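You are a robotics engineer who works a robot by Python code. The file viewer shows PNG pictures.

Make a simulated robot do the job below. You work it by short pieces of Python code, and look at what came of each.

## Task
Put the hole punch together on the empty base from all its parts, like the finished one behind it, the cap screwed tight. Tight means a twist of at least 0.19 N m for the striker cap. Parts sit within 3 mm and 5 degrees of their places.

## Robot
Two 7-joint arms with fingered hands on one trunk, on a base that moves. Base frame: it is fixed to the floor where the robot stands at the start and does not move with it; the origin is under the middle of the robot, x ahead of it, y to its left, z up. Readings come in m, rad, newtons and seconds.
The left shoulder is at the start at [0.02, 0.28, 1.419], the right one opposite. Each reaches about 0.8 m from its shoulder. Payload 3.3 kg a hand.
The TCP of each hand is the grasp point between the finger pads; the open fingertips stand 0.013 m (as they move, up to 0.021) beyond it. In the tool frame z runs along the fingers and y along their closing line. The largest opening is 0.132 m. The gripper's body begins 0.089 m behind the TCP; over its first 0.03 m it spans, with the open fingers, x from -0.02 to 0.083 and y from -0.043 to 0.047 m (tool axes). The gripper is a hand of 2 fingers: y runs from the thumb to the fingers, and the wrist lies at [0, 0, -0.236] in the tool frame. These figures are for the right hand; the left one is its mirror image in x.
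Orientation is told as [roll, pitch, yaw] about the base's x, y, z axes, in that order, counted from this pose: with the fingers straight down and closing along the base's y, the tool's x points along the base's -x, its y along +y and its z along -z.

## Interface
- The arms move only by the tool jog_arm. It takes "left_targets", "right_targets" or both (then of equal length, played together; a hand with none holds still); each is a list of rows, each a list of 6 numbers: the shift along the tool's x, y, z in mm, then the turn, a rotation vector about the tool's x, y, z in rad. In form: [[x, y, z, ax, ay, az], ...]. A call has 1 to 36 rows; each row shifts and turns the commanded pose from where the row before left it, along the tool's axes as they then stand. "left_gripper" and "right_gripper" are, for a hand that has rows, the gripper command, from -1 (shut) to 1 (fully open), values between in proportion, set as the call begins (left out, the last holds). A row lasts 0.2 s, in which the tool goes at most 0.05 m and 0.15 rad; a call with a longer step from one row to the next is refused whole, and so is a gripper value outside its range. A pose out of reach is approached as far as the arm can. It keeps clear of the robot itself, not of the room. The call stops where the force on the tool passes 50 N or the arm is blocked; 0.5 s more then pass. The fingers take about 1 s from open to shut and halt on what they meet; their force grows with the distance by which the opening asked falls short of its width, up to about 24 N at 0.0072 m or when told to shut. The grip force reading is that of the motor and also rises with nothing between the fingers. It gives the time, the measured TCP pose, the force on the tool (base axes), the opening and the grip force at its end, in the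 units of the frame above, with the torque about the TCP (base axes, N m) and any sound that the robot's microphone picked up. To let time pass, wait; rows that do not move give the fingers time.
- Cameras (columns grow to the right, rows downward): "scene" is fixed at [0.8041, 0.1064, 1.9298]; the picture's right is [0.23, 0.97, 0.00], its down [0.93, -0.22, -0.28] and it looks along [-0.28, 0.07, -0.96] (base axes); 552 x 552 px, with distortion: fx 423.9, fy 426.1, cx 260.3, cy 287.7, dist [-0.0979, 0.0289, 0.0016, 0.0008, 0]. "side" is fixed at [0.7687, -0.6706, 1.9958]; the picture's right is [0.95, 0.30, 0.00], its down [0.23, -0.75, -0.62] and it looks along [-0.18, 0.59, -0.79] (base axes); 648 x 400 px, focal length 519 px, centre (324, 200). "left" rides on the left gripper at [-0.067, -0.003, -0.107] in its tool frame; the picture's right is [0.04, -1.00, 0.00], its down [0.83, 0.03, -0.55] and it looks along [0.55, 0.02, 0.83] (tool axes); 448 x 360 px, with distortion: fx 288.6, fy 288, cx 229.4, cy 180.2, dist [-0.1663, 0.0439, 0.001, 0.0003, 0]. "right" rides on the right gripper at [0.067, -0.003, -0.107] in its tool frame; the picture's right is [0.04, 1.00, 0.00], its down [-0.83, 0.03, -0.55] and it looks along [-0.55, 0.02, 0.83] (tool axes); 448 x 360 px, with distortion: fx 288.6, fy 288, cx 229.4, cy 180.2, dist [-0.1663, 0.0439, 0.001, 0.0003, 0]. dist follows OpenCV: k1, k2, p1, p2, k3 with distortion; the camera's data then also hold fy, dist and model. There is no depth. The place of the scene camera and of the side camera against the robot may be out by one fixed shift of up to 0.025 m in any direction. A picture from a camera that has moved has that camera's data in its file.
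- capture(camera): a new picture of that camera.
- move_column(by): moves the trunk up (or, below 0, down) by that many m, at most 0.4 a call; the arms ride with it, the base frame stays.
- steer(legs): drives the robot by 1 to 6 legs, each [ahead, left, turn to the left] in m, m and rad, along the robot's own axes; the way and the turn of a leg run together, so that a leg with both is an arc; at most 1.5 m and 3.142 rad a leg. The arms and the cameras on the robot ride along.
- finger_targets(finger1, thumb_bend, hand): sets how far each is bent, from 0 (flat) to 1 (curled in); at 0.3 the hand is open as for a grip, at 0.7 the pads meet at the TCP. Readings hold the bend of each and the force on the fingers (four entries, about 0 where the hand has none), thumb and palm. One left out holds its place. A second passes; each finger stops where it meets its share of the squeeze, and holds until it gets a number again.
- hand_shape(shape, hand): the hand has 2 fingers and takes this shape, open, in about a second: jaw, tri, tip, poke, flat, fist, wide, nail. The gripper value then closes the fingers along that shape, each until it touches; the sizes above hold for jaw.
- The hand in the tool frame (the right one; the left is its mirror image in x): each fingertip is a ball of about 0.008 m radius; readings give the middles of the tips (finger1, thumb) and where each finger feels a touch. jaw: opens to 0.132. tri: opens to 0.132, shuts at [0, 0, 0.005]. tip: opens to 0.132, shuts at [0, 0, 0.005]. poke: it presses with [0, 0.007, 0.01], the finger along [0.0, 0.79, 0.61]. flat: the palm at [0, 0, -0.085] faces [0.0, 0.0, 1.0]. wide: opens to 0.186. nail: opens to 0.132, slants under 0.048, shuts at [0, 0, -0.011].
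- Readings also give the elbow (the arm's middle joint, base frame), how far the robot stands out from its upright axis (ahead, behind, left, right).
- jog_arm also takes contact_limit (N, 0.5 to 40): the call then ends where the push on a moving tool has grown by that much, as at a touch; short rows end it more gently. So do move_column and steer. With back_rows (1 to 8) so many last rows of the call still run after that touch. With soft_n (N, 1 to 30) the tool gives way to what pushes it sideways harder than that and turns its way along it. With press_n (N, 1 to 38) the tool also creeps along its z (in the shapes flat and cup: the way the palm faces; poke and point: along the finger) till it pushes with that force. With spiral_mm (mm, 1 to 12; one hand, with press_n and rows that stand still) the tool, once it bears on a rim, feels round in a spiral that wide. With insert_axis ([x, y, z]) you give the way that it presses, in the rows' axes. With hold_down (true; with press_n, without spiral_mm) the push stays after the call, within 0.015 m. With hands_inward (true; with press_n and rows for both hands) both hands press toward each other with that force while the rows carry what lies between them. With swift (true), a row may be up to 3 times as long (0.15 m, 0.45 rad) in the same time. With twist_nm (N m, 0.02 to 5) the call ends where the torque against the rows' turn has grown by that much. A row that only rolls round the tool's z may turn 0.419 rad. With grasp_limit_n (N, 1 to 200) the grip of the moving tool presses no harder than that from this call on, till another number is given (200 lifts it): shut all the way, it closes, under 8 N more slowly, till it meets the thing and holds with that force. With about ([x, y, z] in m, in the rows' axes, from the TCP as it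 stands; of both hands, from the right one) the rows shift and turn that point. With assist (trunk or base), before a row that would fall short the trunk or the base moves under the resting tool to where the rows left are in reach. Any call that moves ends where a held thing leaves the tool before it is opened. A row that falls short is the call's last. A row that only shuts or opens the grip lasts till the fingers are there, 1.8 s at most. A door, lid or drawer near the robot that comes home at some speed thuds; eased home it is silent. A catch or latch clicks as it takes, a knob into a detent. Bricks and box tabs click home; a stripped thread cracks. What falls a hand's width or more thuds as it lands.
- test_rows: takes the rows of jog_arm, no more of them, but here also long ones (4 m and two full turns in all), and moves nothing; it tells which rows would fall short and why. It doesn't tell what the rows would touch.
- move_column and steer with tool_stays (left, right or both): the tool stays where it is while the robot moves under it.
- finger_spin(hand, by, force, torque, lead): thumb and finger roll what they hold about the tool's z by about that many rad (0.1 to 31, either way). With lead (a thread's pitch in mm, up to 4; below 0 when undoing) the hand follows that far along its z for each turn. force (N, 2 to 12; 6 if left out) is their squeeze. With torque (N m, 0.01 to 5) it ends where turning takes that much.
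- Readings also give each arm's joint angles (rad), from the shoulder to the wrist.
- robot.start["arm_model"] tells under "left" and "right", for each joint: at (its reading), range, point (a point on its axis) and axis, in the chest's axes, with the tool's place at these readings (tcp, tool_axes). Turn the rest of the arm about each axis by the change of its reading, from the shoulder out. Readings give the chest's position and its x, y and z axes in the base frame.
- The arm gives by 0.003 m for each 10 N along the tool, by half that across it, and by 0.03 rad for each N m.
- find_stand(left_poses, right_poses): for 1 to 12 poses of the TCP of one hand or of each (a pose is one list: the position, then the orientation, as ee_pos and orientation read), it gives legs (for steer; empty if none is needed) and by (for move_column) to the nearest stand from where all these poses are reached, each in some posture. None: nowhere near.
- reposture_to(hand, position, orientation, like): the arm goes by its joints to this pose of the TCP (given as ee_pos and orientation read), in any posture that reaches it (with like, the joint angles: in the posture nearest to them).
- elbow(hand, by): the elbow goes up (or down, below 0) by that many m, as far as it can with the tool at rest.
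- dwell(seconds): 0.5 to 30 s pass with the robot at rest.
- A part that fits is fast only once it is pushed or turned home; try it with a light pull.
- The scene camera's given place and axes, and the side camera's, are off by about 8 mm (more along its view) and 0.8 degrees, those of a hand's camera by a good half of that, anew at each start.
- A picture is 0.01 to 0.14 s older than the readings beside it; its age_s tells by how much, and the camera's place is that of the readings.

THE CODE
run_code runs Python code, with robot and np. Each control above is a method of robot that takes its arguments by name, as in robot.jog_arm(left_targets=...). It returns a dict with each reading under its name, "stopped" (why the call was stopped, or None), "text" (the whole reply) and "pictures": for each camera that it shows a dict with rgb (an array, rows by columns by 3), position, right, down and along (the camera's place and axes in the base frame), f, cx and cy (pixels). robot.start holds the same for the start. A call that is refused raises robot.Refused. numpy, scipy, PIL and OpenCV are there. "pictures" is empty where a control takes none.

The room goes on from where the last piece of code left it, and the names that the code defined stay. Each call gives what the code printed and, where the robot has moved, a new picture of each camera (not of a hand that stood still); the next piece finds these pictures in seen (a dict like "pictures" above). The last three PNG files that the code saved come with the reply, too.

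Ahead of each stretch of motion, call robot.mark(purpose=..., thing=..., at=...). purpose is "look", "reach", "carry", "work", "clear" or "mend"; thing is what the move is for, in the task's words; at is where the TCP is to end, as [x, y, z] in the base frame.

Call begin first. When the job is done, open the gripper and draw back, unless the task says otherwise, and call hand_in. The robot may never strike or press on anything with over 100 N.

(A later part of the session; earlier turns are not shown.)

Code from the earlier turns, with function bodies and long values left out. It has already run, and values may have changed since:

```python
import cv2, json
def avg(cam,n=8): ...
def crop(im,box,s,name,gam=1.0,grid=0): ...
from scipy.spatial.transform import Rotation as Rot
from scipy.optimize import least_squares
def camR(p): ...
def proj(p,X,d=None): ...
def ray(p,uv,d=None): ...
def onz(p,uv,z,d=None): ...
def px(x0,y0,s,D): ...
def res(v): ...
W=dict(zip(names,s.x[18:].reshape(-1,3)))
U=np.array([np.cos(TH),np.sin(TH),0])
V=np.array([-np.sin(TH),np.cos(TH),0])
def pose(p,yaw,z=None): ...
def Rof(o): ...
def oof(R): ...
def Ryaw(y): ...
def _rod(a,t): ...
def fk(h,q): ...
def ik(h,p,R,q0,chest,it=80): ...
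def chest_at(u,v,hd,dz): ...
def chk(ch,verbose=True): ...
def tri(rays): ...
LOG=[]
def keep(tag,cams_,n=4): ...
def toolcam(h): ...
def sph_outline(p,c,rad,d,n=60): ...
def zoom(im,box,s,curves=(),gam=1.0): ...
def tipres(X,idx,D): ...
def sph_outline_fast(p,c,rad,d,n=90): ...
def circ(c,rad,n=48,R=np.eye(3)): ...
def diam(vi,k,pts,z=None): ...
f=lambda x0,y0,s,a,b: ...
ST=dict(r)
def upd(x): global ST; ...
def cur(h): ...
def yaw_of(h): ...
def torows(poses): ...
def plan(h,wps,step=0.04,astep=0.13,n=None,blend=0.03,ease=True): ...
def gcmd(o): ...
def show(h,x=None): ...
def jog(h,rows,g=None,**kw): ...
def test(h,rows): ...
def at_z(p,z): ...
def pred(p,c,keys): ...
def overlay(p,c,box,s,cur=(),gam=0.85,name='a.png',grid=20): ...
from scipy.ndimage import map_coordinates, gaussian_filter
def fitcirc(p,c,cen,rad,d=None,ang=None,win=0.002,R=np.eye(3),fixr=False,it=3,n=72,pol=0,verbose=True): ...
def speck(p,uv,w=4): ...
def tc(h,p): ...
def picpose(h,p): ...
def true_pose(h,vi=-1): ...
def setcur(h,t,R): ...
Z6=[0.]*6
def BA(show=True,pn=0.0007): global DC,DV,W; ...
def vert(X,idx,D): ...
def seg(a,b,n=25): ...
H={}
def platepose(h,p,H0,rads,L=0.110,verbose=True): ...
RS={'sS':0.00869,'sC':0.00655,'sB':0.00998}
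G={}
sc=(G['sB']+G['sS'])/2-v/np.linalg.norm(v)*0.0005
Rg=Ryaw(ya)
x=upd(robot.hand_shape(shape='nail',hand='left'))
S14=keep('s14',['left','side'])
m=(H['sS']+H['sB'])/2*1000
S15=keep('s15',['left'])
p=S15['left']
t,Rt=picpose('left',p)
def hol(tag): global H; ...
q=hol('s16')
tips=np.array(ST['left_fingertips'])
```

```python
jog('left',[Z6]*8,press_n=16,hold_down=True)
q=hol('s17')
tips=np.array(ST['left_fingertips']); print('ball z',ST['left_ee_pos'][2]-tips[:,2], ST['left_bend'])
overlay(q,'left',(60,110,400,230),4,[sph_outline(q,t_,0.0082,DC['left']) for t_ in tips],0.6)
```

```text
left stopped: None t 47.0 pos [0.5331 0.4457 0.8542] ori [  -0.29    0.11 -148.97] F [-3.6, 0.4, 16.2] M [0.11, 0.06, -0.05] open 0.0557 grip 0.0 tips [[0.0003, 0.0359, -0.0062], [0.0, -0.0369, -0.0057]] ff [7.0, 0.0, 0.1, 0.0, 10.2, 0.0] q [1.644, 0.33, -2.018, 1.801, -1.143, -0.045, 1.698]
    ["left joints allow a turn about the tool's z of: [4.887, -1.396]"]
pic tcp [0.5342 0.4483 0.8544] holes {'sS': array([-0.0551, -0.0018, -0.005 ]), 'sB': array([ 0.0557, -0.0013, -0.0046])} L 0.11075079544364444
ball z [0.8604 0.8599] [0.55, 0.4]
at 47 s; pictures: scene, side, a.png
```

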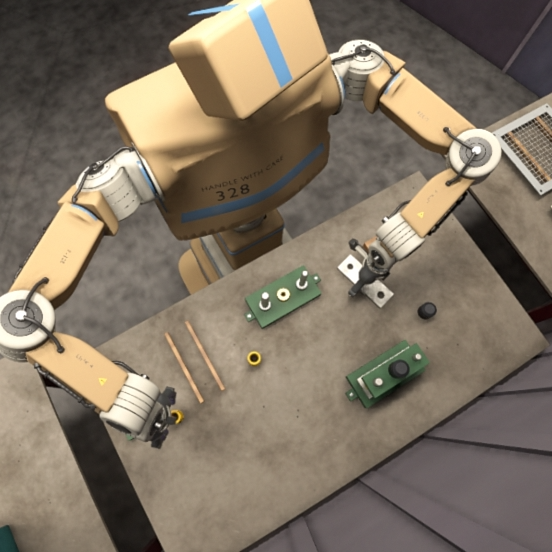

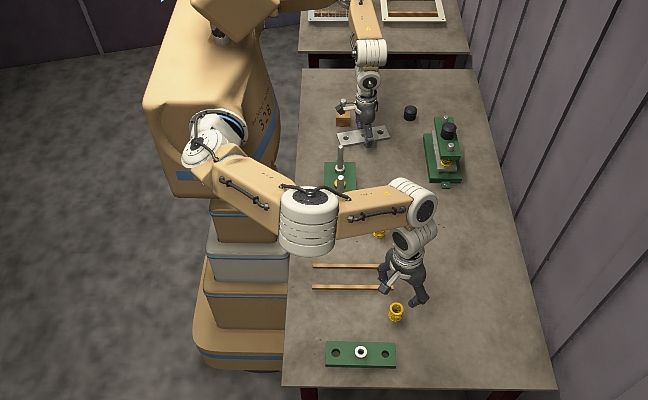

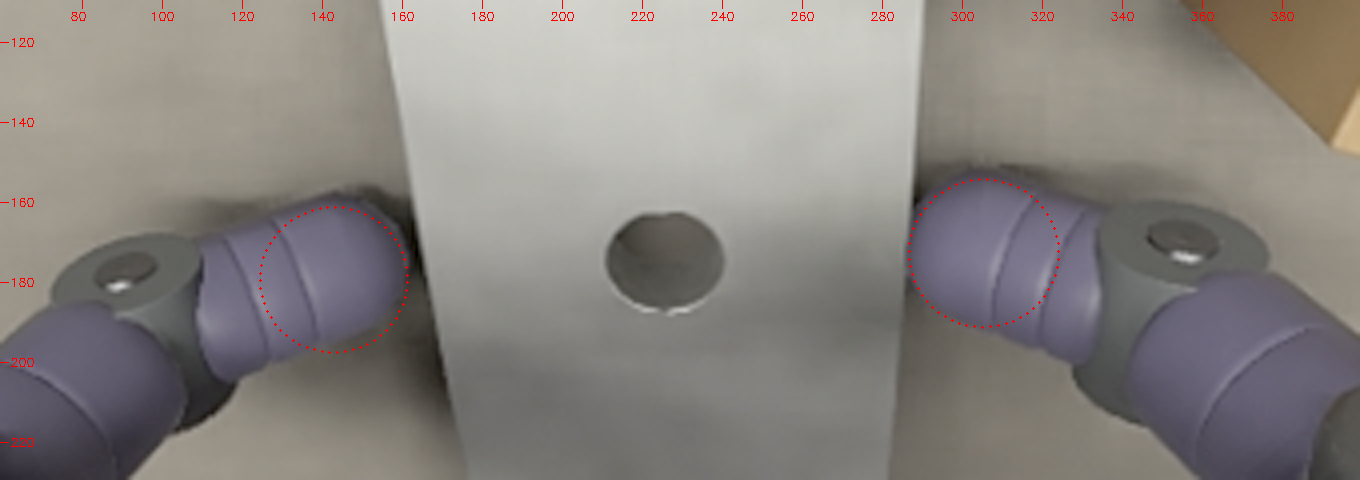

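```python
jog('left',[Z6]*8,-1,press_n=5)
q=hol('s18')
tips=np.array(ST['left_fingertips']); print('ball z',ST['left_ee_pos'][2]-tips[:,2], ST['left_bend'])
print(platepose('left',q,H,RS))
overlay(q,'left',(60,110,400,230),4,[sph_outline(q,t_,0.0082,DC['left']) for t_ in tips],0.6)
```

```text
left stopped: None t 48.9 pos [0.5334 0.4463 0.8493] ori [   0.29    0.06 -148.97] F [2.2, 0.9, 3.1] M [-0.07, -0.02, 0.0] open 0.0451 grip 23.9 tips [[-0.0003, 0.0302, -0.0101], [0.0003, -0.0341, -0.0088]] ff [22.7, 0.0, 0.0, 0.0, 23.6, 0.0] q [1.637, 0.339, -2.018, 1.806, -1.134, -0.058, 1.695]
    ["left joints allow a turn about the tool's z of: [4.887, -1.396]"]
pic tcp [0.535  0.4486 0.8511] holes {'sS': array([-0.0556, -0.0014, -0.0083]), 'sB': array([ 0.055, -0.001, -0.008])} L 0.11059840697320628
ball z [0.8594 0.8581] [0.61, 0.4]
sS [-0.0556 -0.0014 -0.0083] dia 17.45 by size [-0.0557 -0.0015 -0.0087]
sC [ 0.0022 -0.0019  0.0057] dia 15.26 by size [-0.0079 -0.0026 -0.0112]
sB [ 0.055 -0.001 -0.008] dia 19.84 by size [ 0.0557 -0.0009 -0.0074]
[array([217.3784,  43.2385]), array([227.0562, 166.5103]), array([229.7347, 262.2786])]
at 49 s; pictures: scene, left, side, a.png
```

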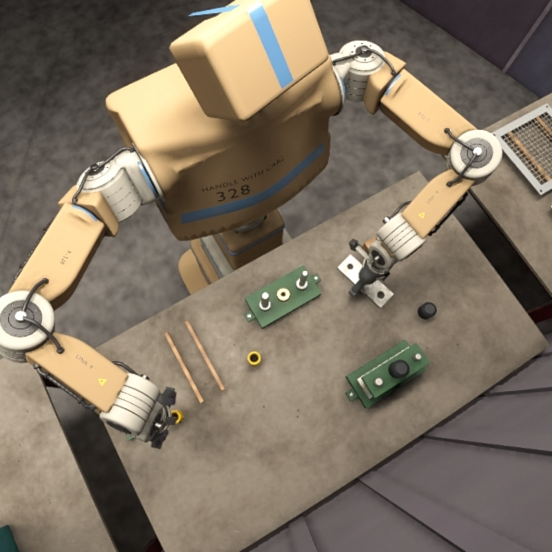

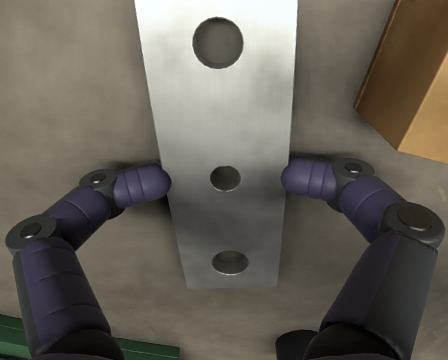

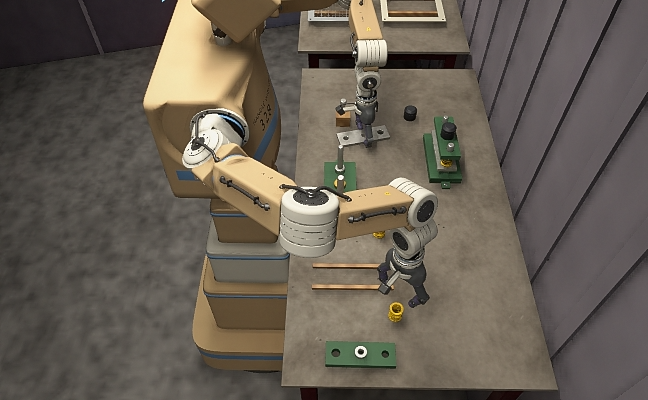

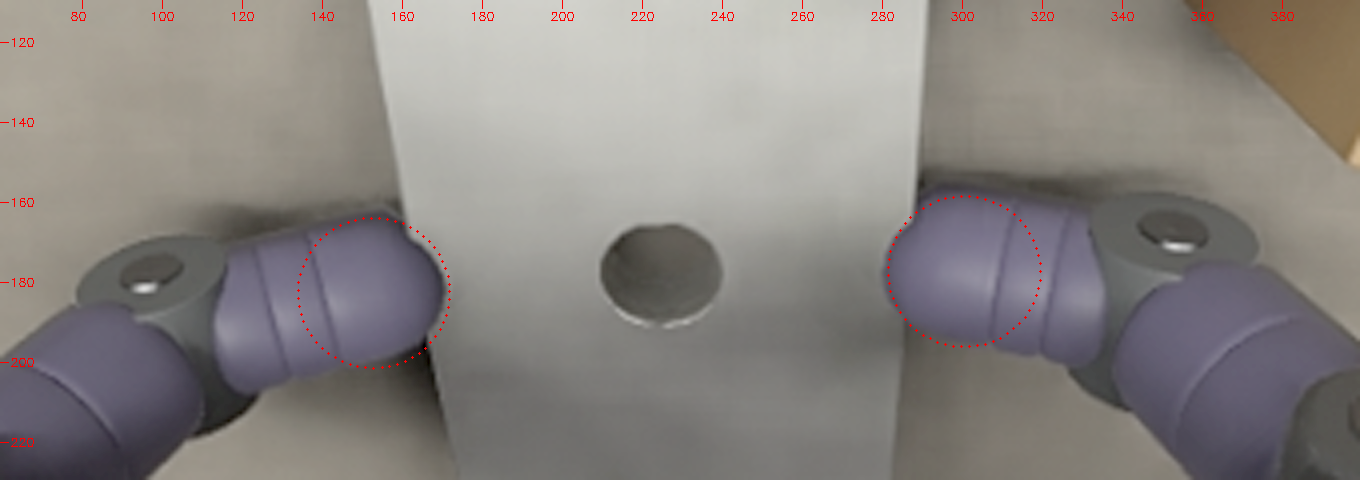

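```python
H.pop('sC',None)
robot.mark(purpose='carry',thing='steel plate',at=[0.525,0.2246,0.89])
jog('left',[[0,0,-3,0,0,0]]*4+[Z6]*4)
q=tc('left',keep('s19',['left'])['left'])
print(platepose('left',q,H,RS))
tips=np.array(ST['left_fingertips'])
overlay(q,'left',(60,110,400,230),4,[sph_outline(q,t_,0.0082,DC['left']) for t_ in tips],0.6)
```

```text
left stopped: None t 50.5 pos [0.5318 0.4458 0.8593] ori [   0.17    0.   -148.97] F [0.0, 0.4, -6.2] M [-0.01, 0.0, 0.0] open 0.0507 grip 23.8 tips [[-0.0002, 0.0309, -0.0081], [0.0002, -0.0318, -0.0094]] ff [18.5, 0.0, 0.1, 0.1, 17.0, 0.1] q [1.655, 0.344, -2.005, 1.827, -1.154, -0.044, 1.712]
    ["left joints allow a turn about the tool's z of: [4.887, -1.396]"]
sS [-0.056   0.0007 -0.0083] dia 16.66 by size [-0.0555  0.001  -0.0037]
sB [ 0.0547  0.0005 -0.008 ] dia 17.07 by size [0.0756 0.0017 0.0098]
[array([211.1212,  42.3179]), array([227.1075, 262.009 ])]
at 51 s; pictures: scene, left, side, a.png
```

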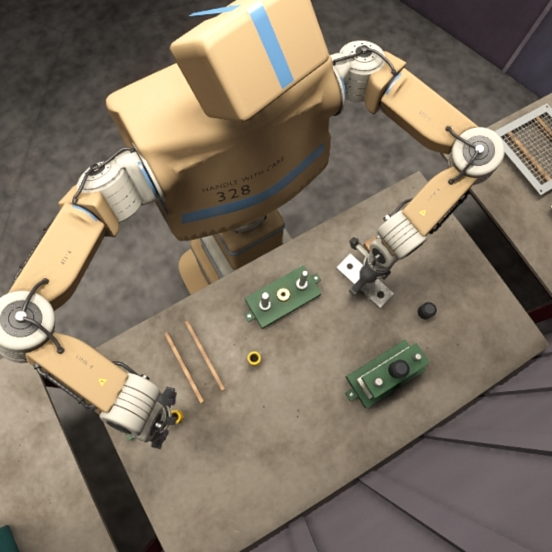

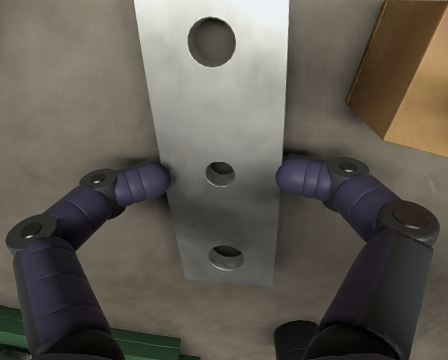

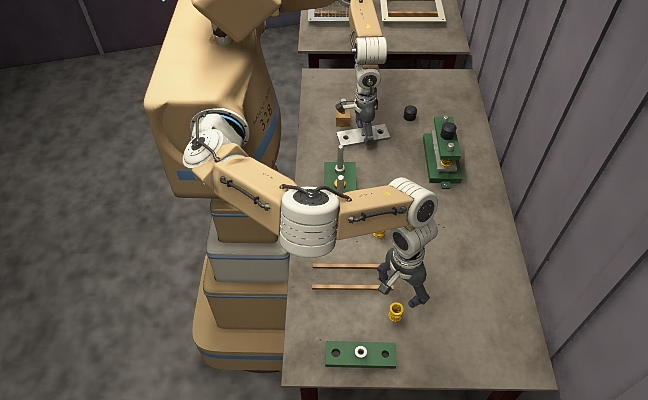

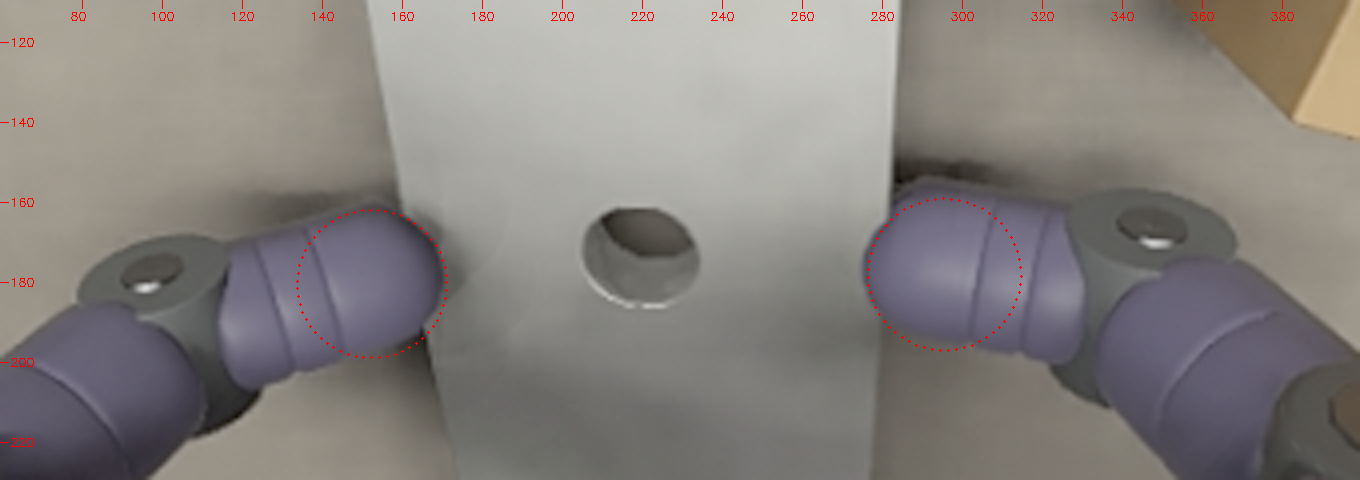

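```python
def plate_model(L=0.156,Wd=0.054,holes=((-0.055,0.00869),(0,0.00655),(0.055,0.00995)),skip=0.016):
    P=[];N=[]
    for x,r_ in holes:
        for a in np.linspace(0,2*np.pi,36,endpoint=False):
            n=np.array([np.cos(a),np.sin(a),0]); P.append(np.array([x,0,0])+r_*n); N.append(n)
    for s_ in(1,-1):
        for x in np.linspace(-L/2+0.003,L/2-0.003,50):
            if abs(x)>skip: P.append([x,s_*Wd/2,0]); N.append([0,s_,0])
        for y in np.linspace(-Wd/2+.003,Wd/2-.003,14): P.append([s_*L/2,y,0]); N.append([s_,0,0])
    return np.array(P,float),np.array(N,float)
def fitpose(q,c,model,t0,R0_,wins=(8,5,3,2,2),d=None,verbose=True):
    d=DC[c] if d is None else d
    P,N=model; im=gaussian_filter(q['f32'],(0.6,0.6,0)); t=np.array(t0,float); R=R0_.copy()
    for w in wins:
        X=P@R.T+t; uv=proj(q,X,d); T=np.cross(N,[0,0,1]); tv=proj(q,X+0.0005*T@R.T,d)-uv; tv/=np.linalg.norm(tv,axis=1)[:,None]; nn=np.c_[tv[:,1],-tv[:,0]]
        s=np.arange(-w-1,w+1.01,0.25); S=uv[:,None,:]+s[None,:,None]*nn[:,None,:]
        ok=(S.min((1,2))>0)&(S[...,0].max(1)<im.shape[1]-1)&(S[...,1].max(1)<im.shape[0]-1)
        pr=np.stack([map_coordinates(im[...,j],[S[...,1],S[...,0]],order=1) for j in range(3)],-1)
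        g=np.linalg.norm(np.gradient(pr,axis=1),axis=2); i=g[:,4:-4].argmax(1)+4
        off=np.array([ (s[k-4:k+5]*np.maximum(g_[k-4:k+5]-0.5*g_[k],0)).sum()/max(1e-9,np.maximum(g_[k-4:k+5]-0.5*g_[k],0).sum()) for g_,k in zip(g,i)])
        ok&=g.max(1)>1.0; tgt=uv+off[:,None]*nn
        f=lambda x:((proj(q,P[ok]@(Rot.from_rotvec(x[3:]).as_matrix()@R).T+t+x[:3],d)-tgt[ok])*nn[ok]).sum(1)
        so=least_squares(f,np.zeros(6),loss='cauchy',f_scale=max(0.3,w/5),x_scale=[1e-3]*3+[1e-2]*3)
        t=t+so.x[:3]; R=Rot.from_rotvec(so.x[3:]).as_matrix()@R
    if verbose: print('pose t',t*1000,'rot',np.round(np.degrees(Rot.from_matrix(R).as_rotvec()),2),'mad px %.2f'%np.median(abs(so.fun)),'n',ok.sum())
    return t,R
PM=plate_model()
for tag in('s15','s12','s18','s19'):
    p=[a for a in LOG if a['tag']==tag and a['cam']=='left'][0]; q=tc('left',p)
    z0={'s15':0.0134,'s12':0.0057,'s18':-0.008,'s19':-0.005}[tag]
    tt,RR=fitpose(q,'left',PM,[0,0,z0],np.eye(3))
overlay(q,'left',(60,0,400,300),4,[proj(q,PM[0]@RR.T+tt,DC['left'])],0.8)
```

```text
pose t [ 1.1837 -0.7776 14.3631] rot [0.15 0.59 0.2 ] mad px 0.22 n 197
pose t [1.1043 0.5933 6.2427] rot [ 0.32  0.73 -0.03] mad px 0.20 n 199
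pose t [-0.3635 -1.1833 -7.8886] rot [0.48 0.38 0.2 ] mad px 0.23 n 195
pose t [-0.4802  1.2122 -4.4164] rot [7.78 0.32 0.06] mad px 0.22 n 197
at 51 s; pictures: a.png
```

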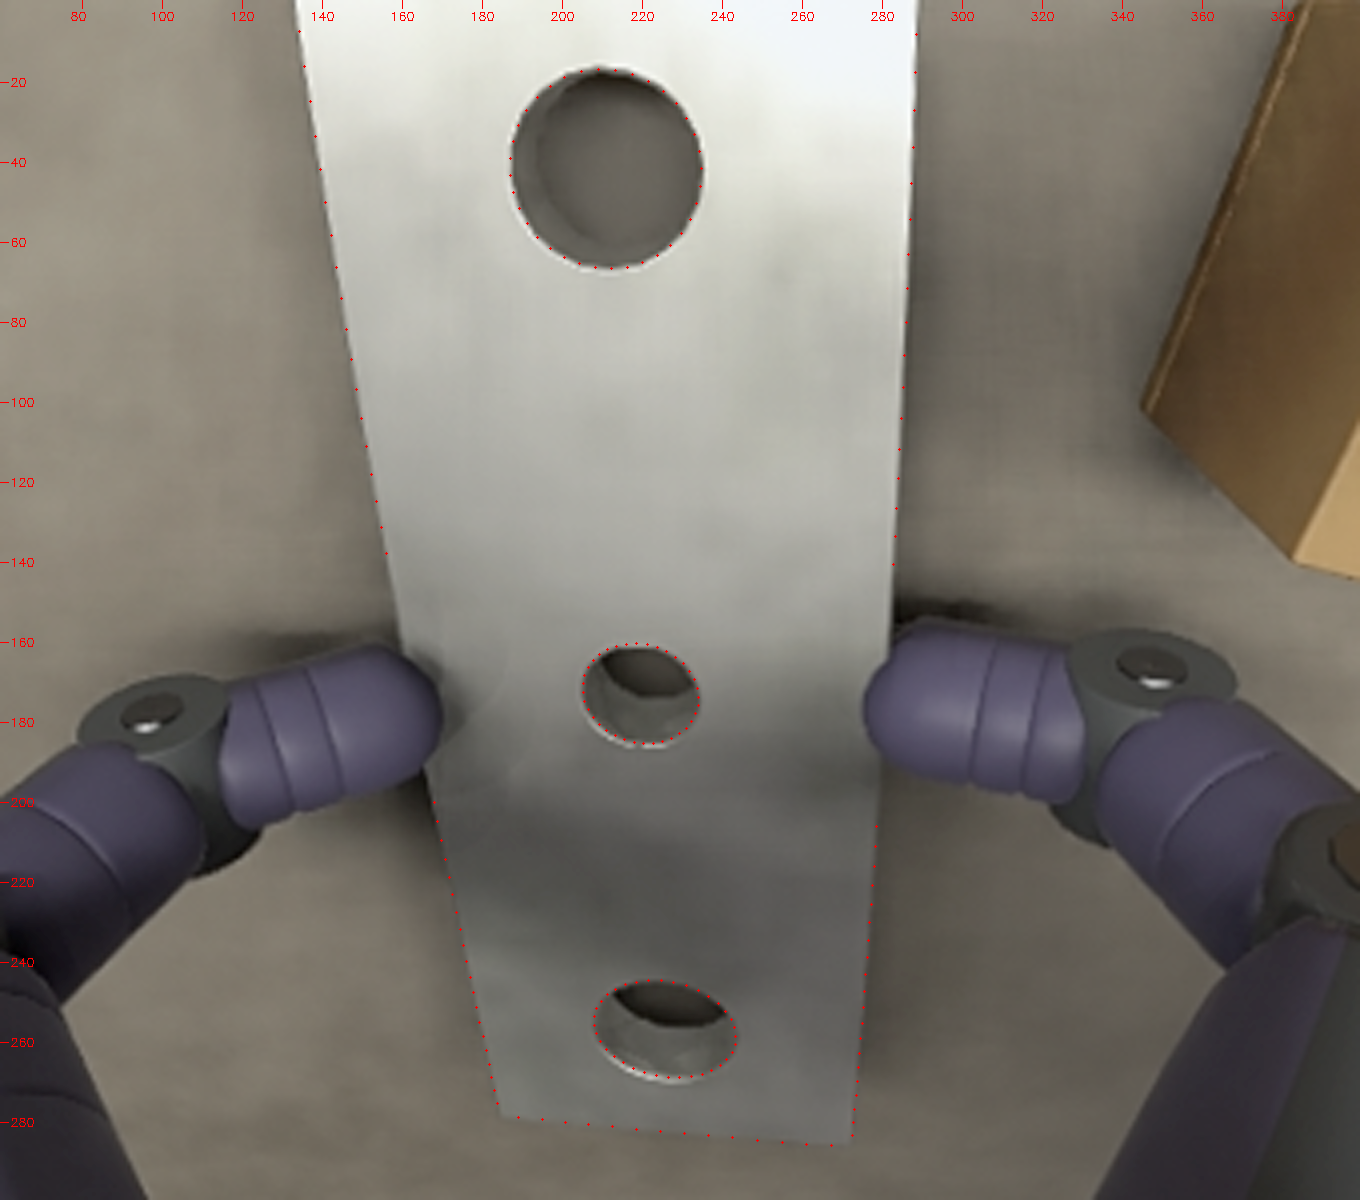

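```python
robot.mark(purpose='mend',thing='steel plate',at=[0.5325,0.447,0.85])
jog('left',[[0,0,2,0,0,0]]*3+[Z6]*9,press_n=24)
q=tc('left',keep('s20',['left'])['left'])
tt,RR=fitpose(q,'left',PM,[0,0,-0.008],np.eye(3))
tips=np.array(ST['left_fingertips'])
overlay(q,'left',(60,110,400,230),4,[sph_outline(q,t_,0.0082,DC['left']) for t_ in tips],0.6)
```

```text
left stopped: None t 53.1 pos [0.5342 0.4451 0.8503] ori [   0.57    0.4  -149.03] F [-3.3, 0.4, 23.3] M [-0.2, -0.13, 0.03] open 0.0469 grip 24.4 tips [[-0.0001, 0.0304, -0.0125], [0.0001, -0.0336, -0.0089]] ff [28.8, 0.0, 0.0, 0.0, 30.9, 0.1] q [1.628, 0.342, -2.011, 1.803, -1.134, -0.066, 1.686]
    ["left joints allow a turn about the tool's z of: [4.887, -1.396]"]
pose t [-0.5934 -1.3213 -8.2731] rot [ 1.05  0.11 -0.01] mad px 0.22 n 195
at 53 s; pictures: scene, left, side, a.png
```

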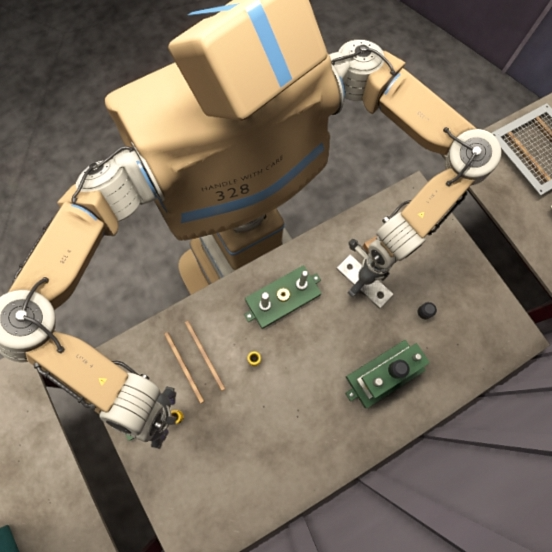

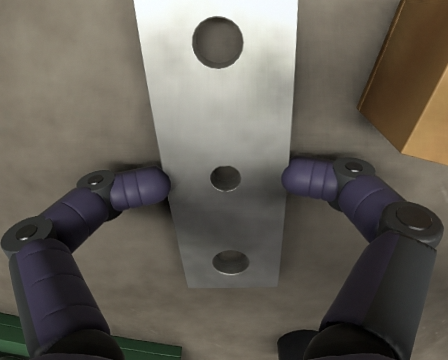

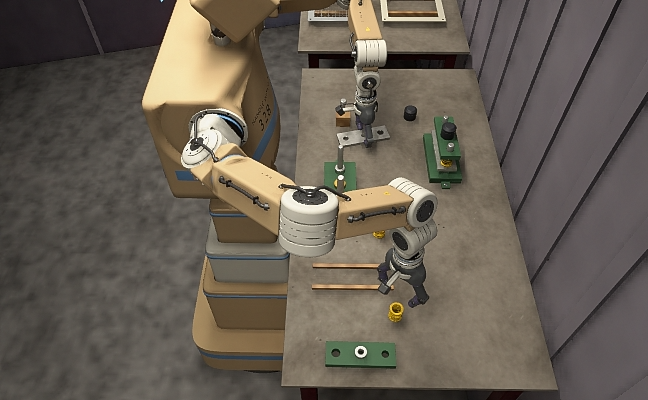

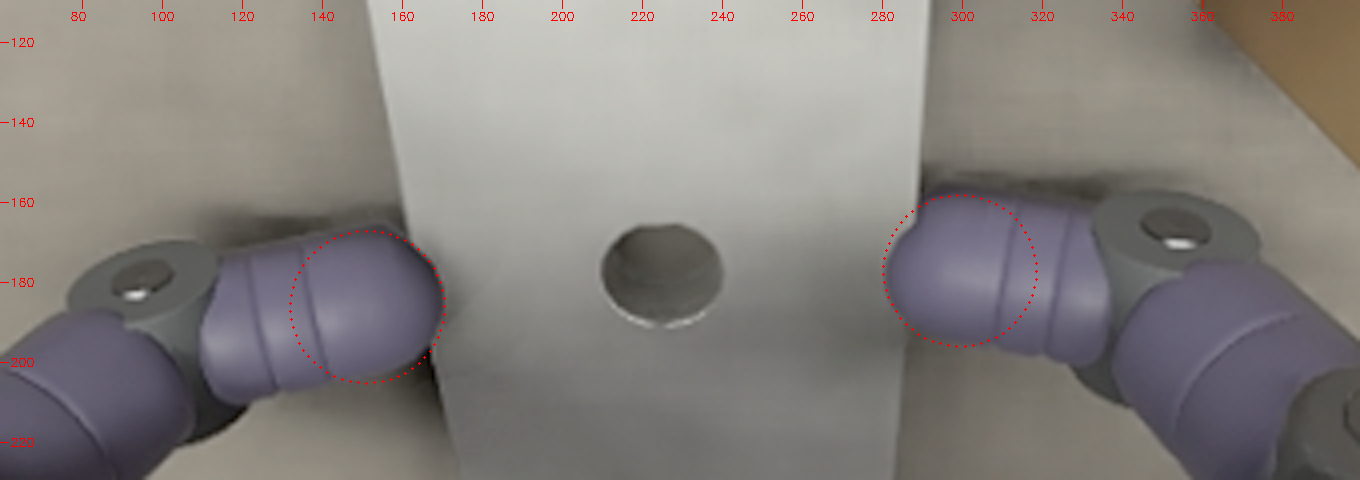

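```python
jog('left',[Z6]*5,-1,press_n=24,grasp_limit_n=4,hold_down=True)
q=tc('left',keep('s21',['left'])['left']); tt,RR=fitpose(q,'left',PM,[0,0,-0.008],np.eye(3))
jog('left',[Z6]*6,-1,press_n=30,grasp_limit_n=200)
q=tc('left',keep('s22',['left'])['left']); tt,RR=fitpose(q,'left',PM,[0,0,-0.008],np.eye(3))
tips=np.array(ST['left_fingertips'])
overlay(q,'left',(60,110,400,230),4,[sph_outline(q,t_,0.0082,DC['left']) for t_ in tips],0.6)
for k in('bFL','bFR','bNL','bNR','pN','pK','k2','k1'): print(k,W[k]@U,W[k]@V,W[k][2])
```

```text
left stopped: None t 54.6 pos [0.5339 0.4454 0.8462] ori [   0.      0.29 -148.97] F [-4.6, 0.8, 24.8] M [0.19, 0.11, 0.11] open 0.0481 grip 4.2 tips [[0.0001, 0.0324, -0.0109], [0.0, -0.0334, -0.0109]] ff [12.9, 0.0, 0.0, 0.0, 25.2, 0.1] q [1.621, 0.33, -2.016, 1.785, -1.14, -0.063, 1.684]
    ["left joints allow a turn about the tool's z of: [4.887, -1.396]"]
pose t [ -0.6184  -0.5097 -11.2528] rot [0.32 0.1  0.12] mad px 0.21 n 197
left stopped: None t 56.0 pos [0.5353 0.4469 0.8442] ori [  -0.34    0.4  -149.08] F [-3.7, 0.3, 29.8] M [0.27, 0.16, 0.06] open 0.0476 grip 23.8 tips [[0.0, 0.0313, -0.0127], [0.0009, -0.0335, -0.0133]] ff [31.9, 0.1, 0.0, 0.0, 42.0, 0.1] q [1.616, 0.325, -2.018, 1.778, -1.14, -0.066, 1.682]
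    ["left joints allow a turn about the tool's z of: [4.887, -1.396]"]
pose t [ -0.7761  -0.7345 -13.3664] rot [-0.09  0.02  0.14] mad px 0.20 n 197
bFL 0.6120289407443995 0.1540188207553782 0.8710180400163345
bFR 0.6128002220444138 -0.02507487834606983 0.8710788751860328
bNL 0.5224654941891448 0.15379400295012424 0.8710921154786319
bNR 0.5229852380678517 -0.025540672146874617 0.8710804160540263
pN 0.5674551590584378 0.11930495154572028 0.9711164396393915
pK 0.5674957992849747 0.009111077541149816 0.9710613154803148
k2 0.5994529196151279 0.32171486992875103 0.8892280358519562
k1 0.5554860146425482 0.322401790927706 0.8891768086900792
at 56 s; pictures: scene, left, side, a.png
```

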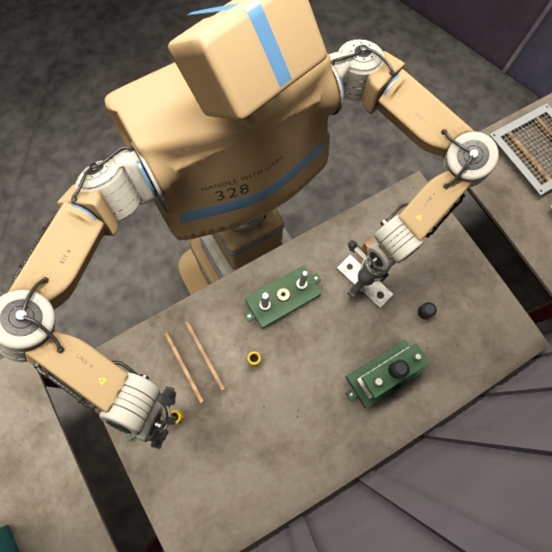

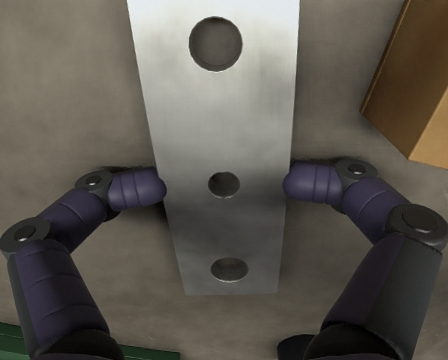

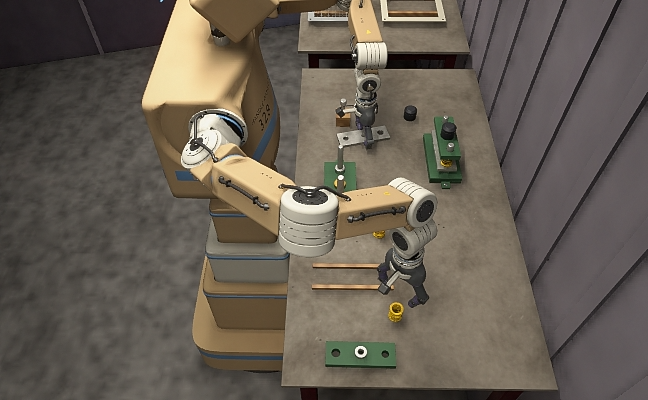

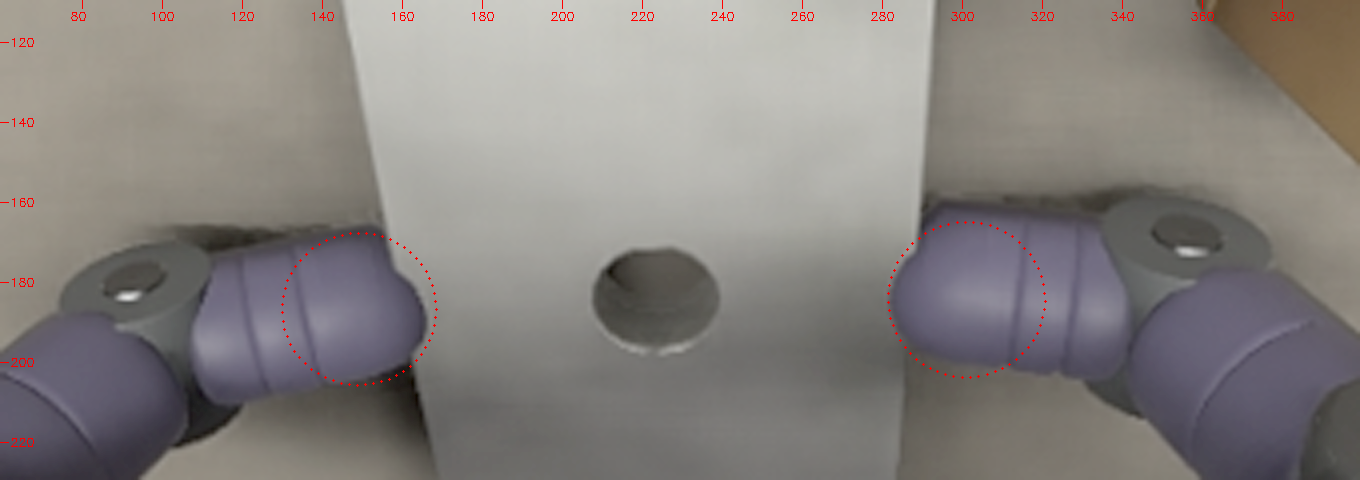

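```python
robot.mark(purpose='carry',thing='steel plate',at=[0.525,0.2246,0.89])
jog('left',[[0,0,-3,0,0,0]]*4+[[0,0,-5,0,0,0]]*3+[Z6]*3)
q=tc('left',keep('s23',['left'])['left']); tt,RR=fitpose(q,'left',PM,[0,0,-0.008],np.eye(3))
tips=np.array(ST['left_fingertips'])
for t_ in tips: print('tip in plate',RR.T@(t_-tt)*1000)
overlay(q,'left',(60,110,400,230),4,[sph_outline(q,t_,0.0082,DC['left']) for t_ in tips],0.6)
```

```text
left stopped: None t 58.2 pos [0.5329 0.4462 0.8605] ori [   0.      0.29 -149.08] F [-0.1, -0.4, -5.5] M [0.02, 0.0, -0.01] open 0.0475 grip 24.3 tips [[-0.0003, 0.0303, -0.011], [0.0003, -0.0333, -0.0114]] ff [22.3, 0.1, 0.0, 0.0, 22.4, 0.0] q [1.651, 0.346, -1.988, 1.833, -1.171, -0.047, 1.712]
    ["left joints allow a turn about the tool's z of: [4.887, -1.396]"]
pose t [ -0.6519  -0.1261 -10.028 ] rot [0.3  0.79 0.26] mad px 0.29 n 190
tip in plate [ 0.5053 30.4186 -1.1269]
tip in plate [  0.818  -33.1847  -1.1844]
at 58 s; pictures: scene, left, side, a.png
```

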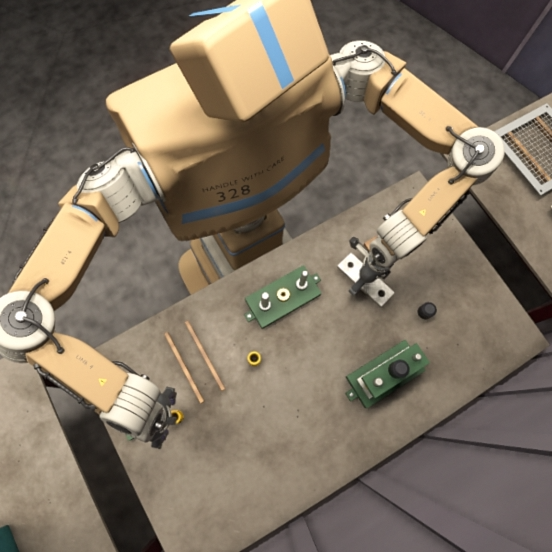

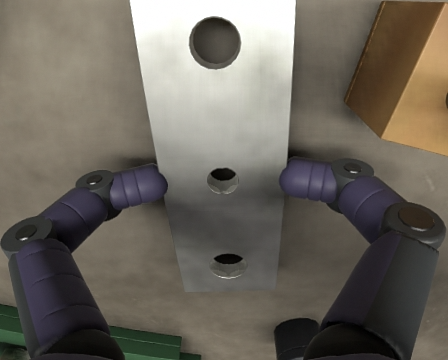

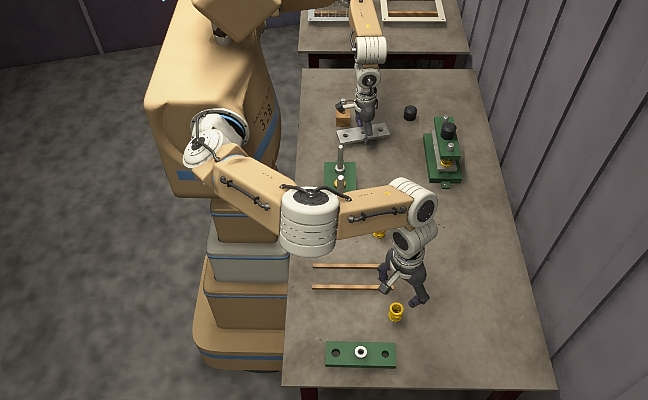

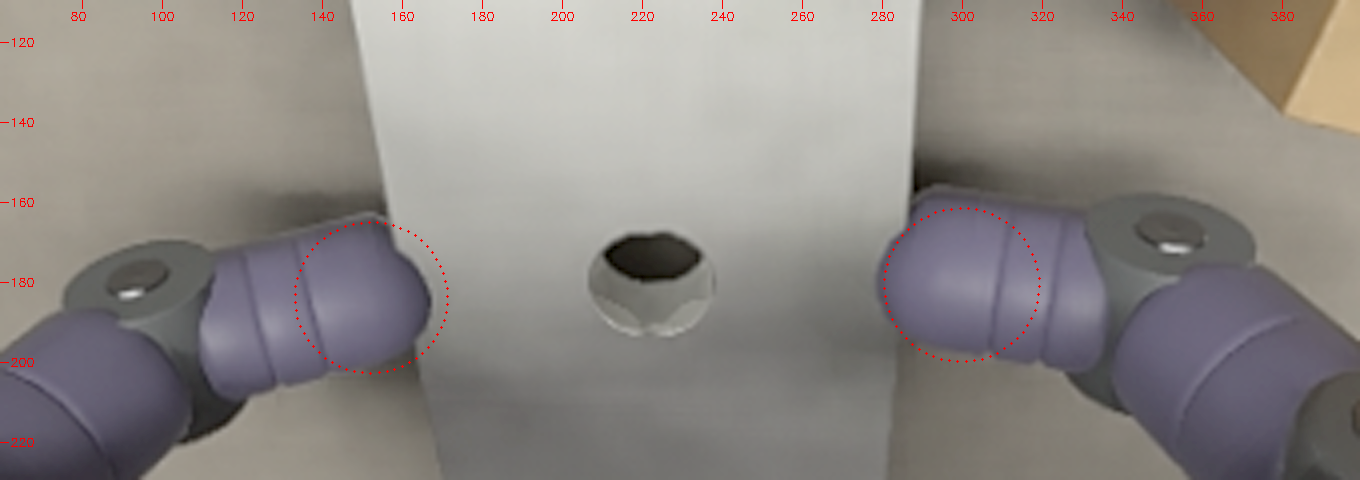

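```python
x=upd(robot.dwell(seconds=2)); show('left',x)
q=tc('left',keep('s24',['left'])['left']); tt,RR=fitpose(q,'left',PM,tt,RR)
a=[z for z in LOG if z['tag']=='s23'][0]['f32']; b=q['f32']
for nm,(x0,y0,x1,y1) in dict(lt=(115,160,158,205),rt=(285,155,340,205),hole=(200,160,245,200),h2=(185,10,245,75)).items():
    w=np.eye(2,3,dtype=np.float32); cv2.findTransformECC(a[y0:y1,x0:x1].mean(2),b[y0:y1,x0:x1].mean(2),w,cv2.MOTION_TRANSLATION,(3,100,1e-6),None,3); print(nm,w[:,2])
```

```text
left stopped: None t 60.2 pos [0.533  0.4463 0.8604] ori [   0.      0.29 -149.08] F [-0.6, -0.8, -6.0] M [-0.03, -0.02, -0.01] open 0.0475 grip 23.9 tips [[-0.0003, 0.0303, -0.011], [0.0003, -0.0333, -0.0114]] ff [22.3, 0.0, 0.0, 0.1, 22.2, 0.0] q [1.651, 0.346, -1.988, 1.831, -1.171, -0.047, 1.712]
pose t [ -0.6484  -0.1208 -10.0606] rot [0.41 0.83 0.25] mad px 0.31 n 188
lt [-0.012  -0.0068]
rt [-0.0013 -0.0113]
hole [ 0.03   -0.0086]
h2 [0.0188 0.0225]
at 60 s; pictures: scene, side
```

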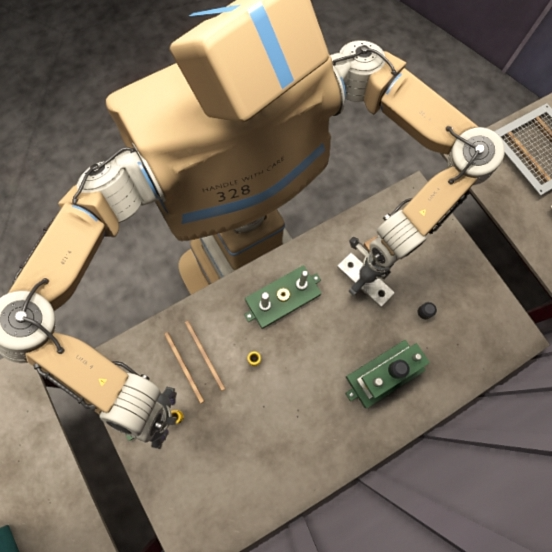

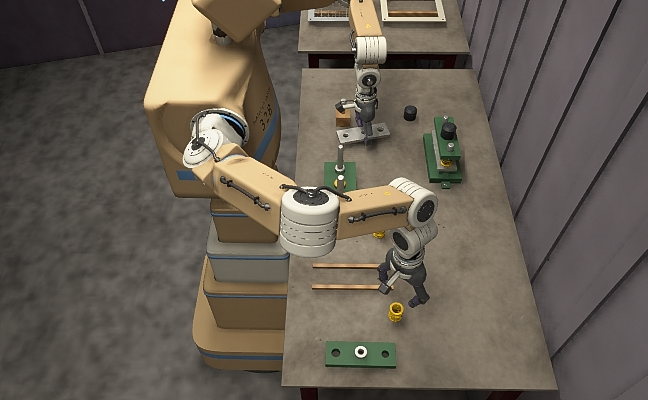

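```python
v=W['pN']-W['pK']; YP=np.degrees(np.arctan2(v[1],v[0])); PC=(W['pN']+W['pK'])/2; print(YP,PC)
Rg=Ryaw(YP+0.25)
p0,R_=cur('left')
tg=at_z(PC-Rg@tt,0.987)
rows=plan('left',[(at_z(p0,0.90),R_),(at_z(p0+U*0.01-V*0.01,0.992),Ryaw(203)),(at_z(tg,0.992),Rg)],step=0.014,astep=0.085,blend=0.03)
print(len(rows)); t=test('left',rows)
if t.startswith('every'):
    robot.mark(purpose='carry',thing='steel plate',at=[float(tg[0]),float(tg[1]),0.889])
    jog('left',rows)
    S25=keep('s25',['left']); p=S25['left']; q=tc('left',p); tt,RR=fitpose(q,'left',PM,tt,RR)
    overlay(p,'left',(60,0,400,320),4,[proj(p,circ(W['pN'],0.0058),DC['left']),proj(p,circ(W['pK'],0.0072),DC['left'])],0.8)
```

```text
106.72113105991124 [0.5251 0.2246 0.9711]
31
test: left hand would fall short: row 30, 31 (row 30: the arm would meet the robot's body; short by 0.005 m and 0.035 rad; the last pose is in reach with the trunk moved by -0.1 m; with assist the robot looks for a place from which the rows are in reach)
left fingertips at the last pose, as now bent (base frame): [[0.495, 0.215, 1.004], [0.557, 0.234, 1.004]]
at 60 s; pictures: scene, side
```

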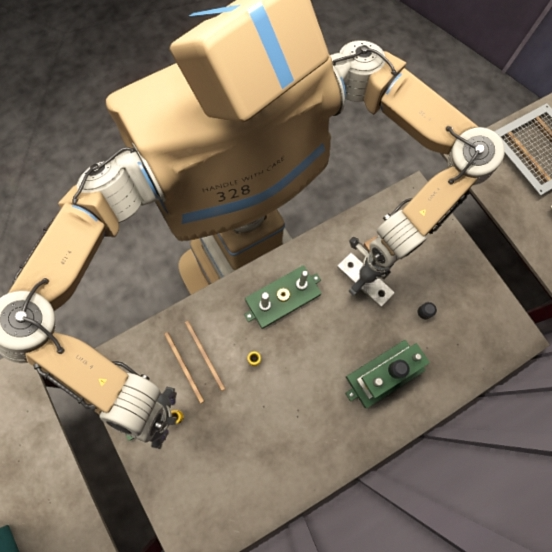

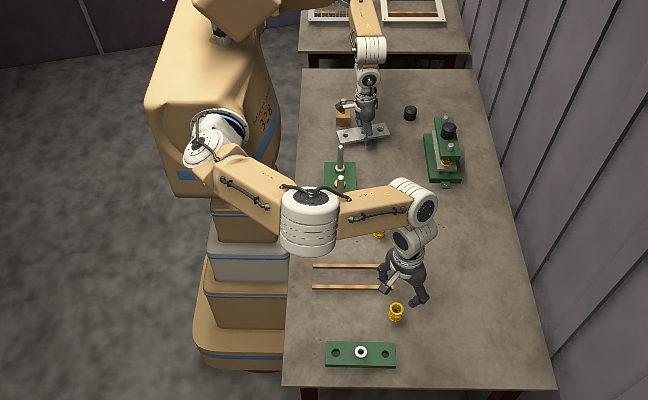

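```python
def long_rows(h,wps):
    return torows([cur(h)]+[(np.array(p,float),R) for p,R in wps])
def ok(h,wps):
    t=robot.test_rows(**{h+'_targets':long_rows(h,wps)})['text'].split('\n')[0]
    return 'ok' if t.startswith('every') else t[t.find('short:')+7:][:110]
p0,R_=cur('left'); r0,_=cur('right')
for du,dv in[(0,0),(-0.03,0),(-0.03,-0.015),(0,-0.015),(0,-0.03),(-0.05,-0.01),(0.01,-0.015)]:
    s=-(U*du+V*dv)
    print(du,dv,'L',ok('left',[(at_z(p0,0.992),R_),(at_z(PC,0.992)+s,Rg),(at_z(PC,0.888)+s,Rg),(at_z(PC,1.06)+s,Rg)]))
    print('    R',ok('right',[(at_z(r0,1.02),Ryaw(65)),(at_z(W['pN'],1.02)+s,Ryaw(65)),(at_z(W['pN'],0.93)+s,Ryaw(65))]))
```

```text
0 0 L row 2, 3, 4 (row 2: the arm would meet the robot's body; short by 0.017 m and 0.14 rad; the last pose is in re
    R ok
-0.03 0 L row 2, 3, 4 (row 2: the arm would meet the robot's body; short by 0.016 m and 0.122 rad; the last pose is in r
    R ok
-0.03 -0.015 L ok
    R row 2, 3 (row 2: the arm would meet the robot's body; short by 0.017 m and 0.0 rad; the last pose is in reach 
0 -0.015 L ok
    R row 2, 3 (row 2: the arm would meet the robot's body; short by 0.016 m and 0.0 rad; the last pose is in reach 
0 -0.03 L ok
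    R row 2, 3 (row 2: the arm would meet the robot's body; short by 0.032 m and 0.0 rad; the last pose is in reach 
-0.05 -0.01 L row 2, 3, 4 (row 2: the arm would meet the robot's body; short by 0.016 m and 0.14 rad; the last pose is in re
    R row 2, 3 (row 2: the arm would meet the robot's body; short by 0.011 m and 0.0 rad; the last pose is in reach 
0.01 -0.015 L ok
    R row 2, 3 (row 2: the arm would meet the robot's body; short by 0.018 m and 0.0 rad; the last pose is in reach
at 60 s; pictures: scene, side
```

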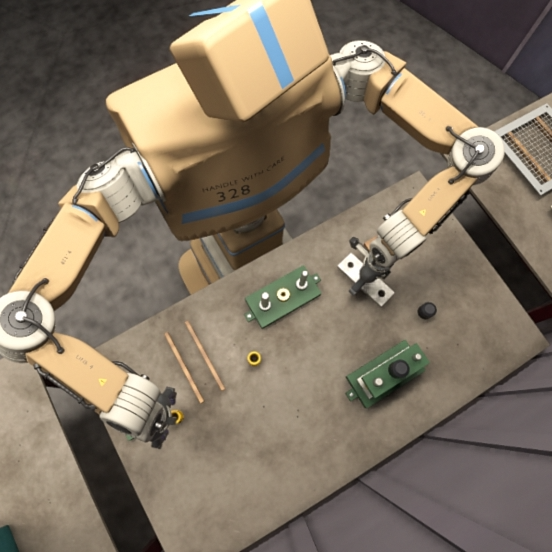

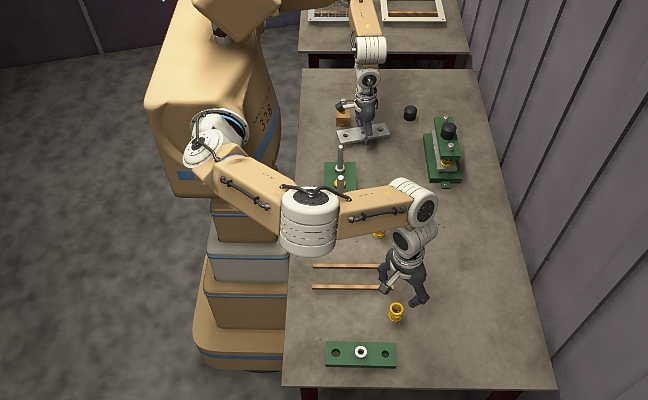

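```python
def Ry(a): return Rot.from_rotvec([0,np.radians(a),0]).as_matrix()
def lean(R,axis,a): return Rot.from_rotvec(np.array(axis)*np.radians(a)).as_matrix()@R
print(lean(Ryaw(YP),U,10)@np.array([0,0,-0.236])@V)
for du,dv in[(0,-0.03),(0.005,-0.035)]:
    s=-(U*du+V*dv)
    print(du,dv,'L',ok('left',[(at_z(p0,0.992),R_),(at_z(PC,0.992)+s,Rg),(at_z(PC,0.888)+s,Rg),(at_z(PC,1.06)+s,Rg)]))
    for y in (106.7,150,196):
        print('  cap',y,ok('left',[(at_z(p0,0.992),R_),(at_z(W['cap'],0.96)+s,Ryaw(y)),(at_z(W['cap'],0.872)+s,Ryaw(y))]))
    for a in (8,12):
        Rl=lean(Ryaw(YP),U,a)
        print('    R',a,ok('right',[(at_z(W['sp2'],0.93)+s,Rl),(at_z(W['sp2'],0.88)+s,Rl),(at_z(r0,1.02),Rl),(at_z(W['pN'],1.02)+s,Rl),(at_z(W['pN'],0.93)+s,Rl)]))
    print('    R top',ok('right',[(at_z(W['neck'],0.93)+s,Ryaw(16)),(at_z(W['neck'],0.863)+s,Ryaw(16)),(at_z(W['neck'],1.0)+s,Ryaw(16)),(at_z(PC,1.0)+s,Rg),(at_z(PC,0.94)+s,Rg)]))
```

```text
-0.04098096992939556
0 -0.03 L ok
  cap 106.7 ok
  cap 150 ok
  cap 196 ok
    R 8 ok
    R 12 ok
    R top ok
0.005 -0.035 L ok
  cap 106.7 ok
  cap 150 ok
  cap 196 ok
    R 8 ok
    R 12 ok
    R top ok
at 60 s; pictures: scene, side
```

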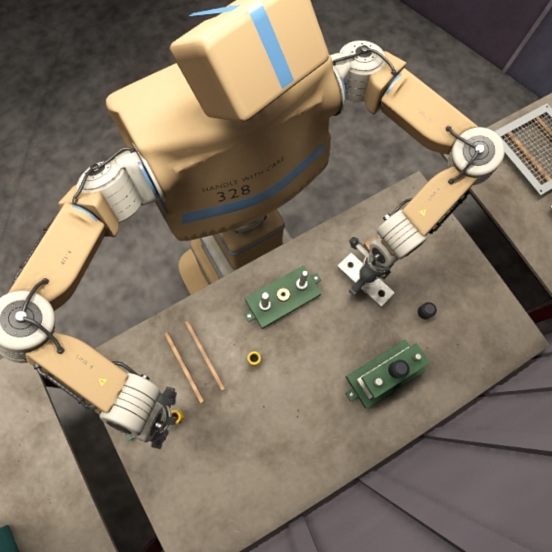

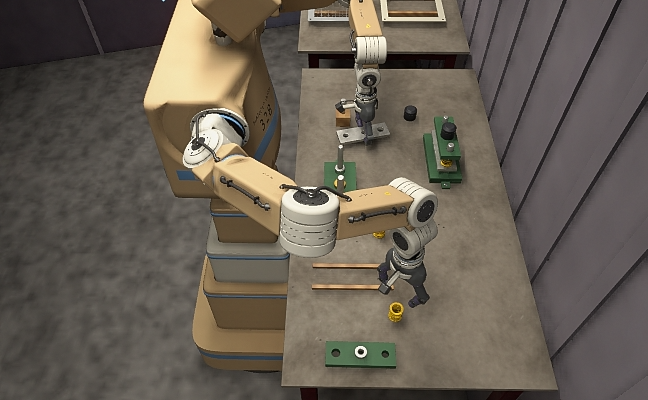

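```python
robot.mark(purpose='carry',thing='steel plate',at=[0.525,0.2246,0.889])
x=upd(robot.steer(legs=[[0.002,-0.033,0.0]])); show('left',x); print(x['robot x, y, heading'])
q=tc('left',keep('s25a',['left'])['left']); t2,R2=fitpose(q,'left',PM,tt,RR)
if np.linalg.norm(t2-tt)<0.0006 and not x['stopped']:
    p0,R_=cur('left')
    rows=plan('left',[(at_z(p0,0.90),R_),(at_z(p0+U*0.01,0.992),Ryaw(203)),(at_z(tg,0.992),Rg)],step=0.014,astep=0.085,blend=0.03)
    print(len(rows)); t=test('left',rows)
    if t.startswith('every'):
        jog('left',rows)
        S25=keep('s25',['left']); p=S25['left']; q=tc('left',p); tt,RR=fitpose(q,'left',PM,tt,RR)
        overlay(p,'left',(60,0,400,320),4,[proj(p,circ(W['pN'],0.0058),DC['left']),proj(p,circ(W['pK'],0.0072),DC['left'])],0.8)
```

```text
left stopped: None t 61.5 pos [0.5455 0.4148 0.861 ] ori [   0.      0.29 -149.08] F [0.3, 0.0, -6.1] M [0.01, 0.0, -0.02] open 0.0475 grip 24.4 tips [[-0.0003, 0.0303, -0.011], [0.0003, -0.0333, -0.0114]] ff [22.5, 0.0, 0.1, 0.0, 22.4, 0.1] q [1.651, 0.346, -1.988, 1.829, -1.171, -0.047, 1.712]
[0.2571, 0.1472, 0.293]
pose t [ -0.6656  -0.1163 -10.0095] rot [0.22 0.81 0.25] mad px 0.29 n 192
31
test: every row is in reach
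left fingertips at the last pose, as now bent (base frame): [[0.495, 0.216, 1.003], [0.556, 0.234, 1.003]]
left stopped: None t 68.1 pos [0.5236 0.2246 0.9908] ori [  0.17   0.   106.8 ] F [0.4, -0.4, -6.1] M [0.02, 0.0, 0.02] open 0.0477 grip 23.8 tips [[-0.0003, 0.0303, -0.011], [0.0003, -0.0333, -0.0114]] ff [21.9, 0.1, 0.0, 0.0, 21.9, 0.0] q [2.105, -0.201, -1.866, 1.808, -1.056, 0.398, 0.468]
    ["left joints allow a turn about the tool's z of: [0.873, -2.618]"]
pose t [-0.3282 -0.0101 -9.2205] rot [-0.    1.43  0.21] mad px 0.31 n 197
at 68 s; pictures: scene, right, left, side, a.png
```

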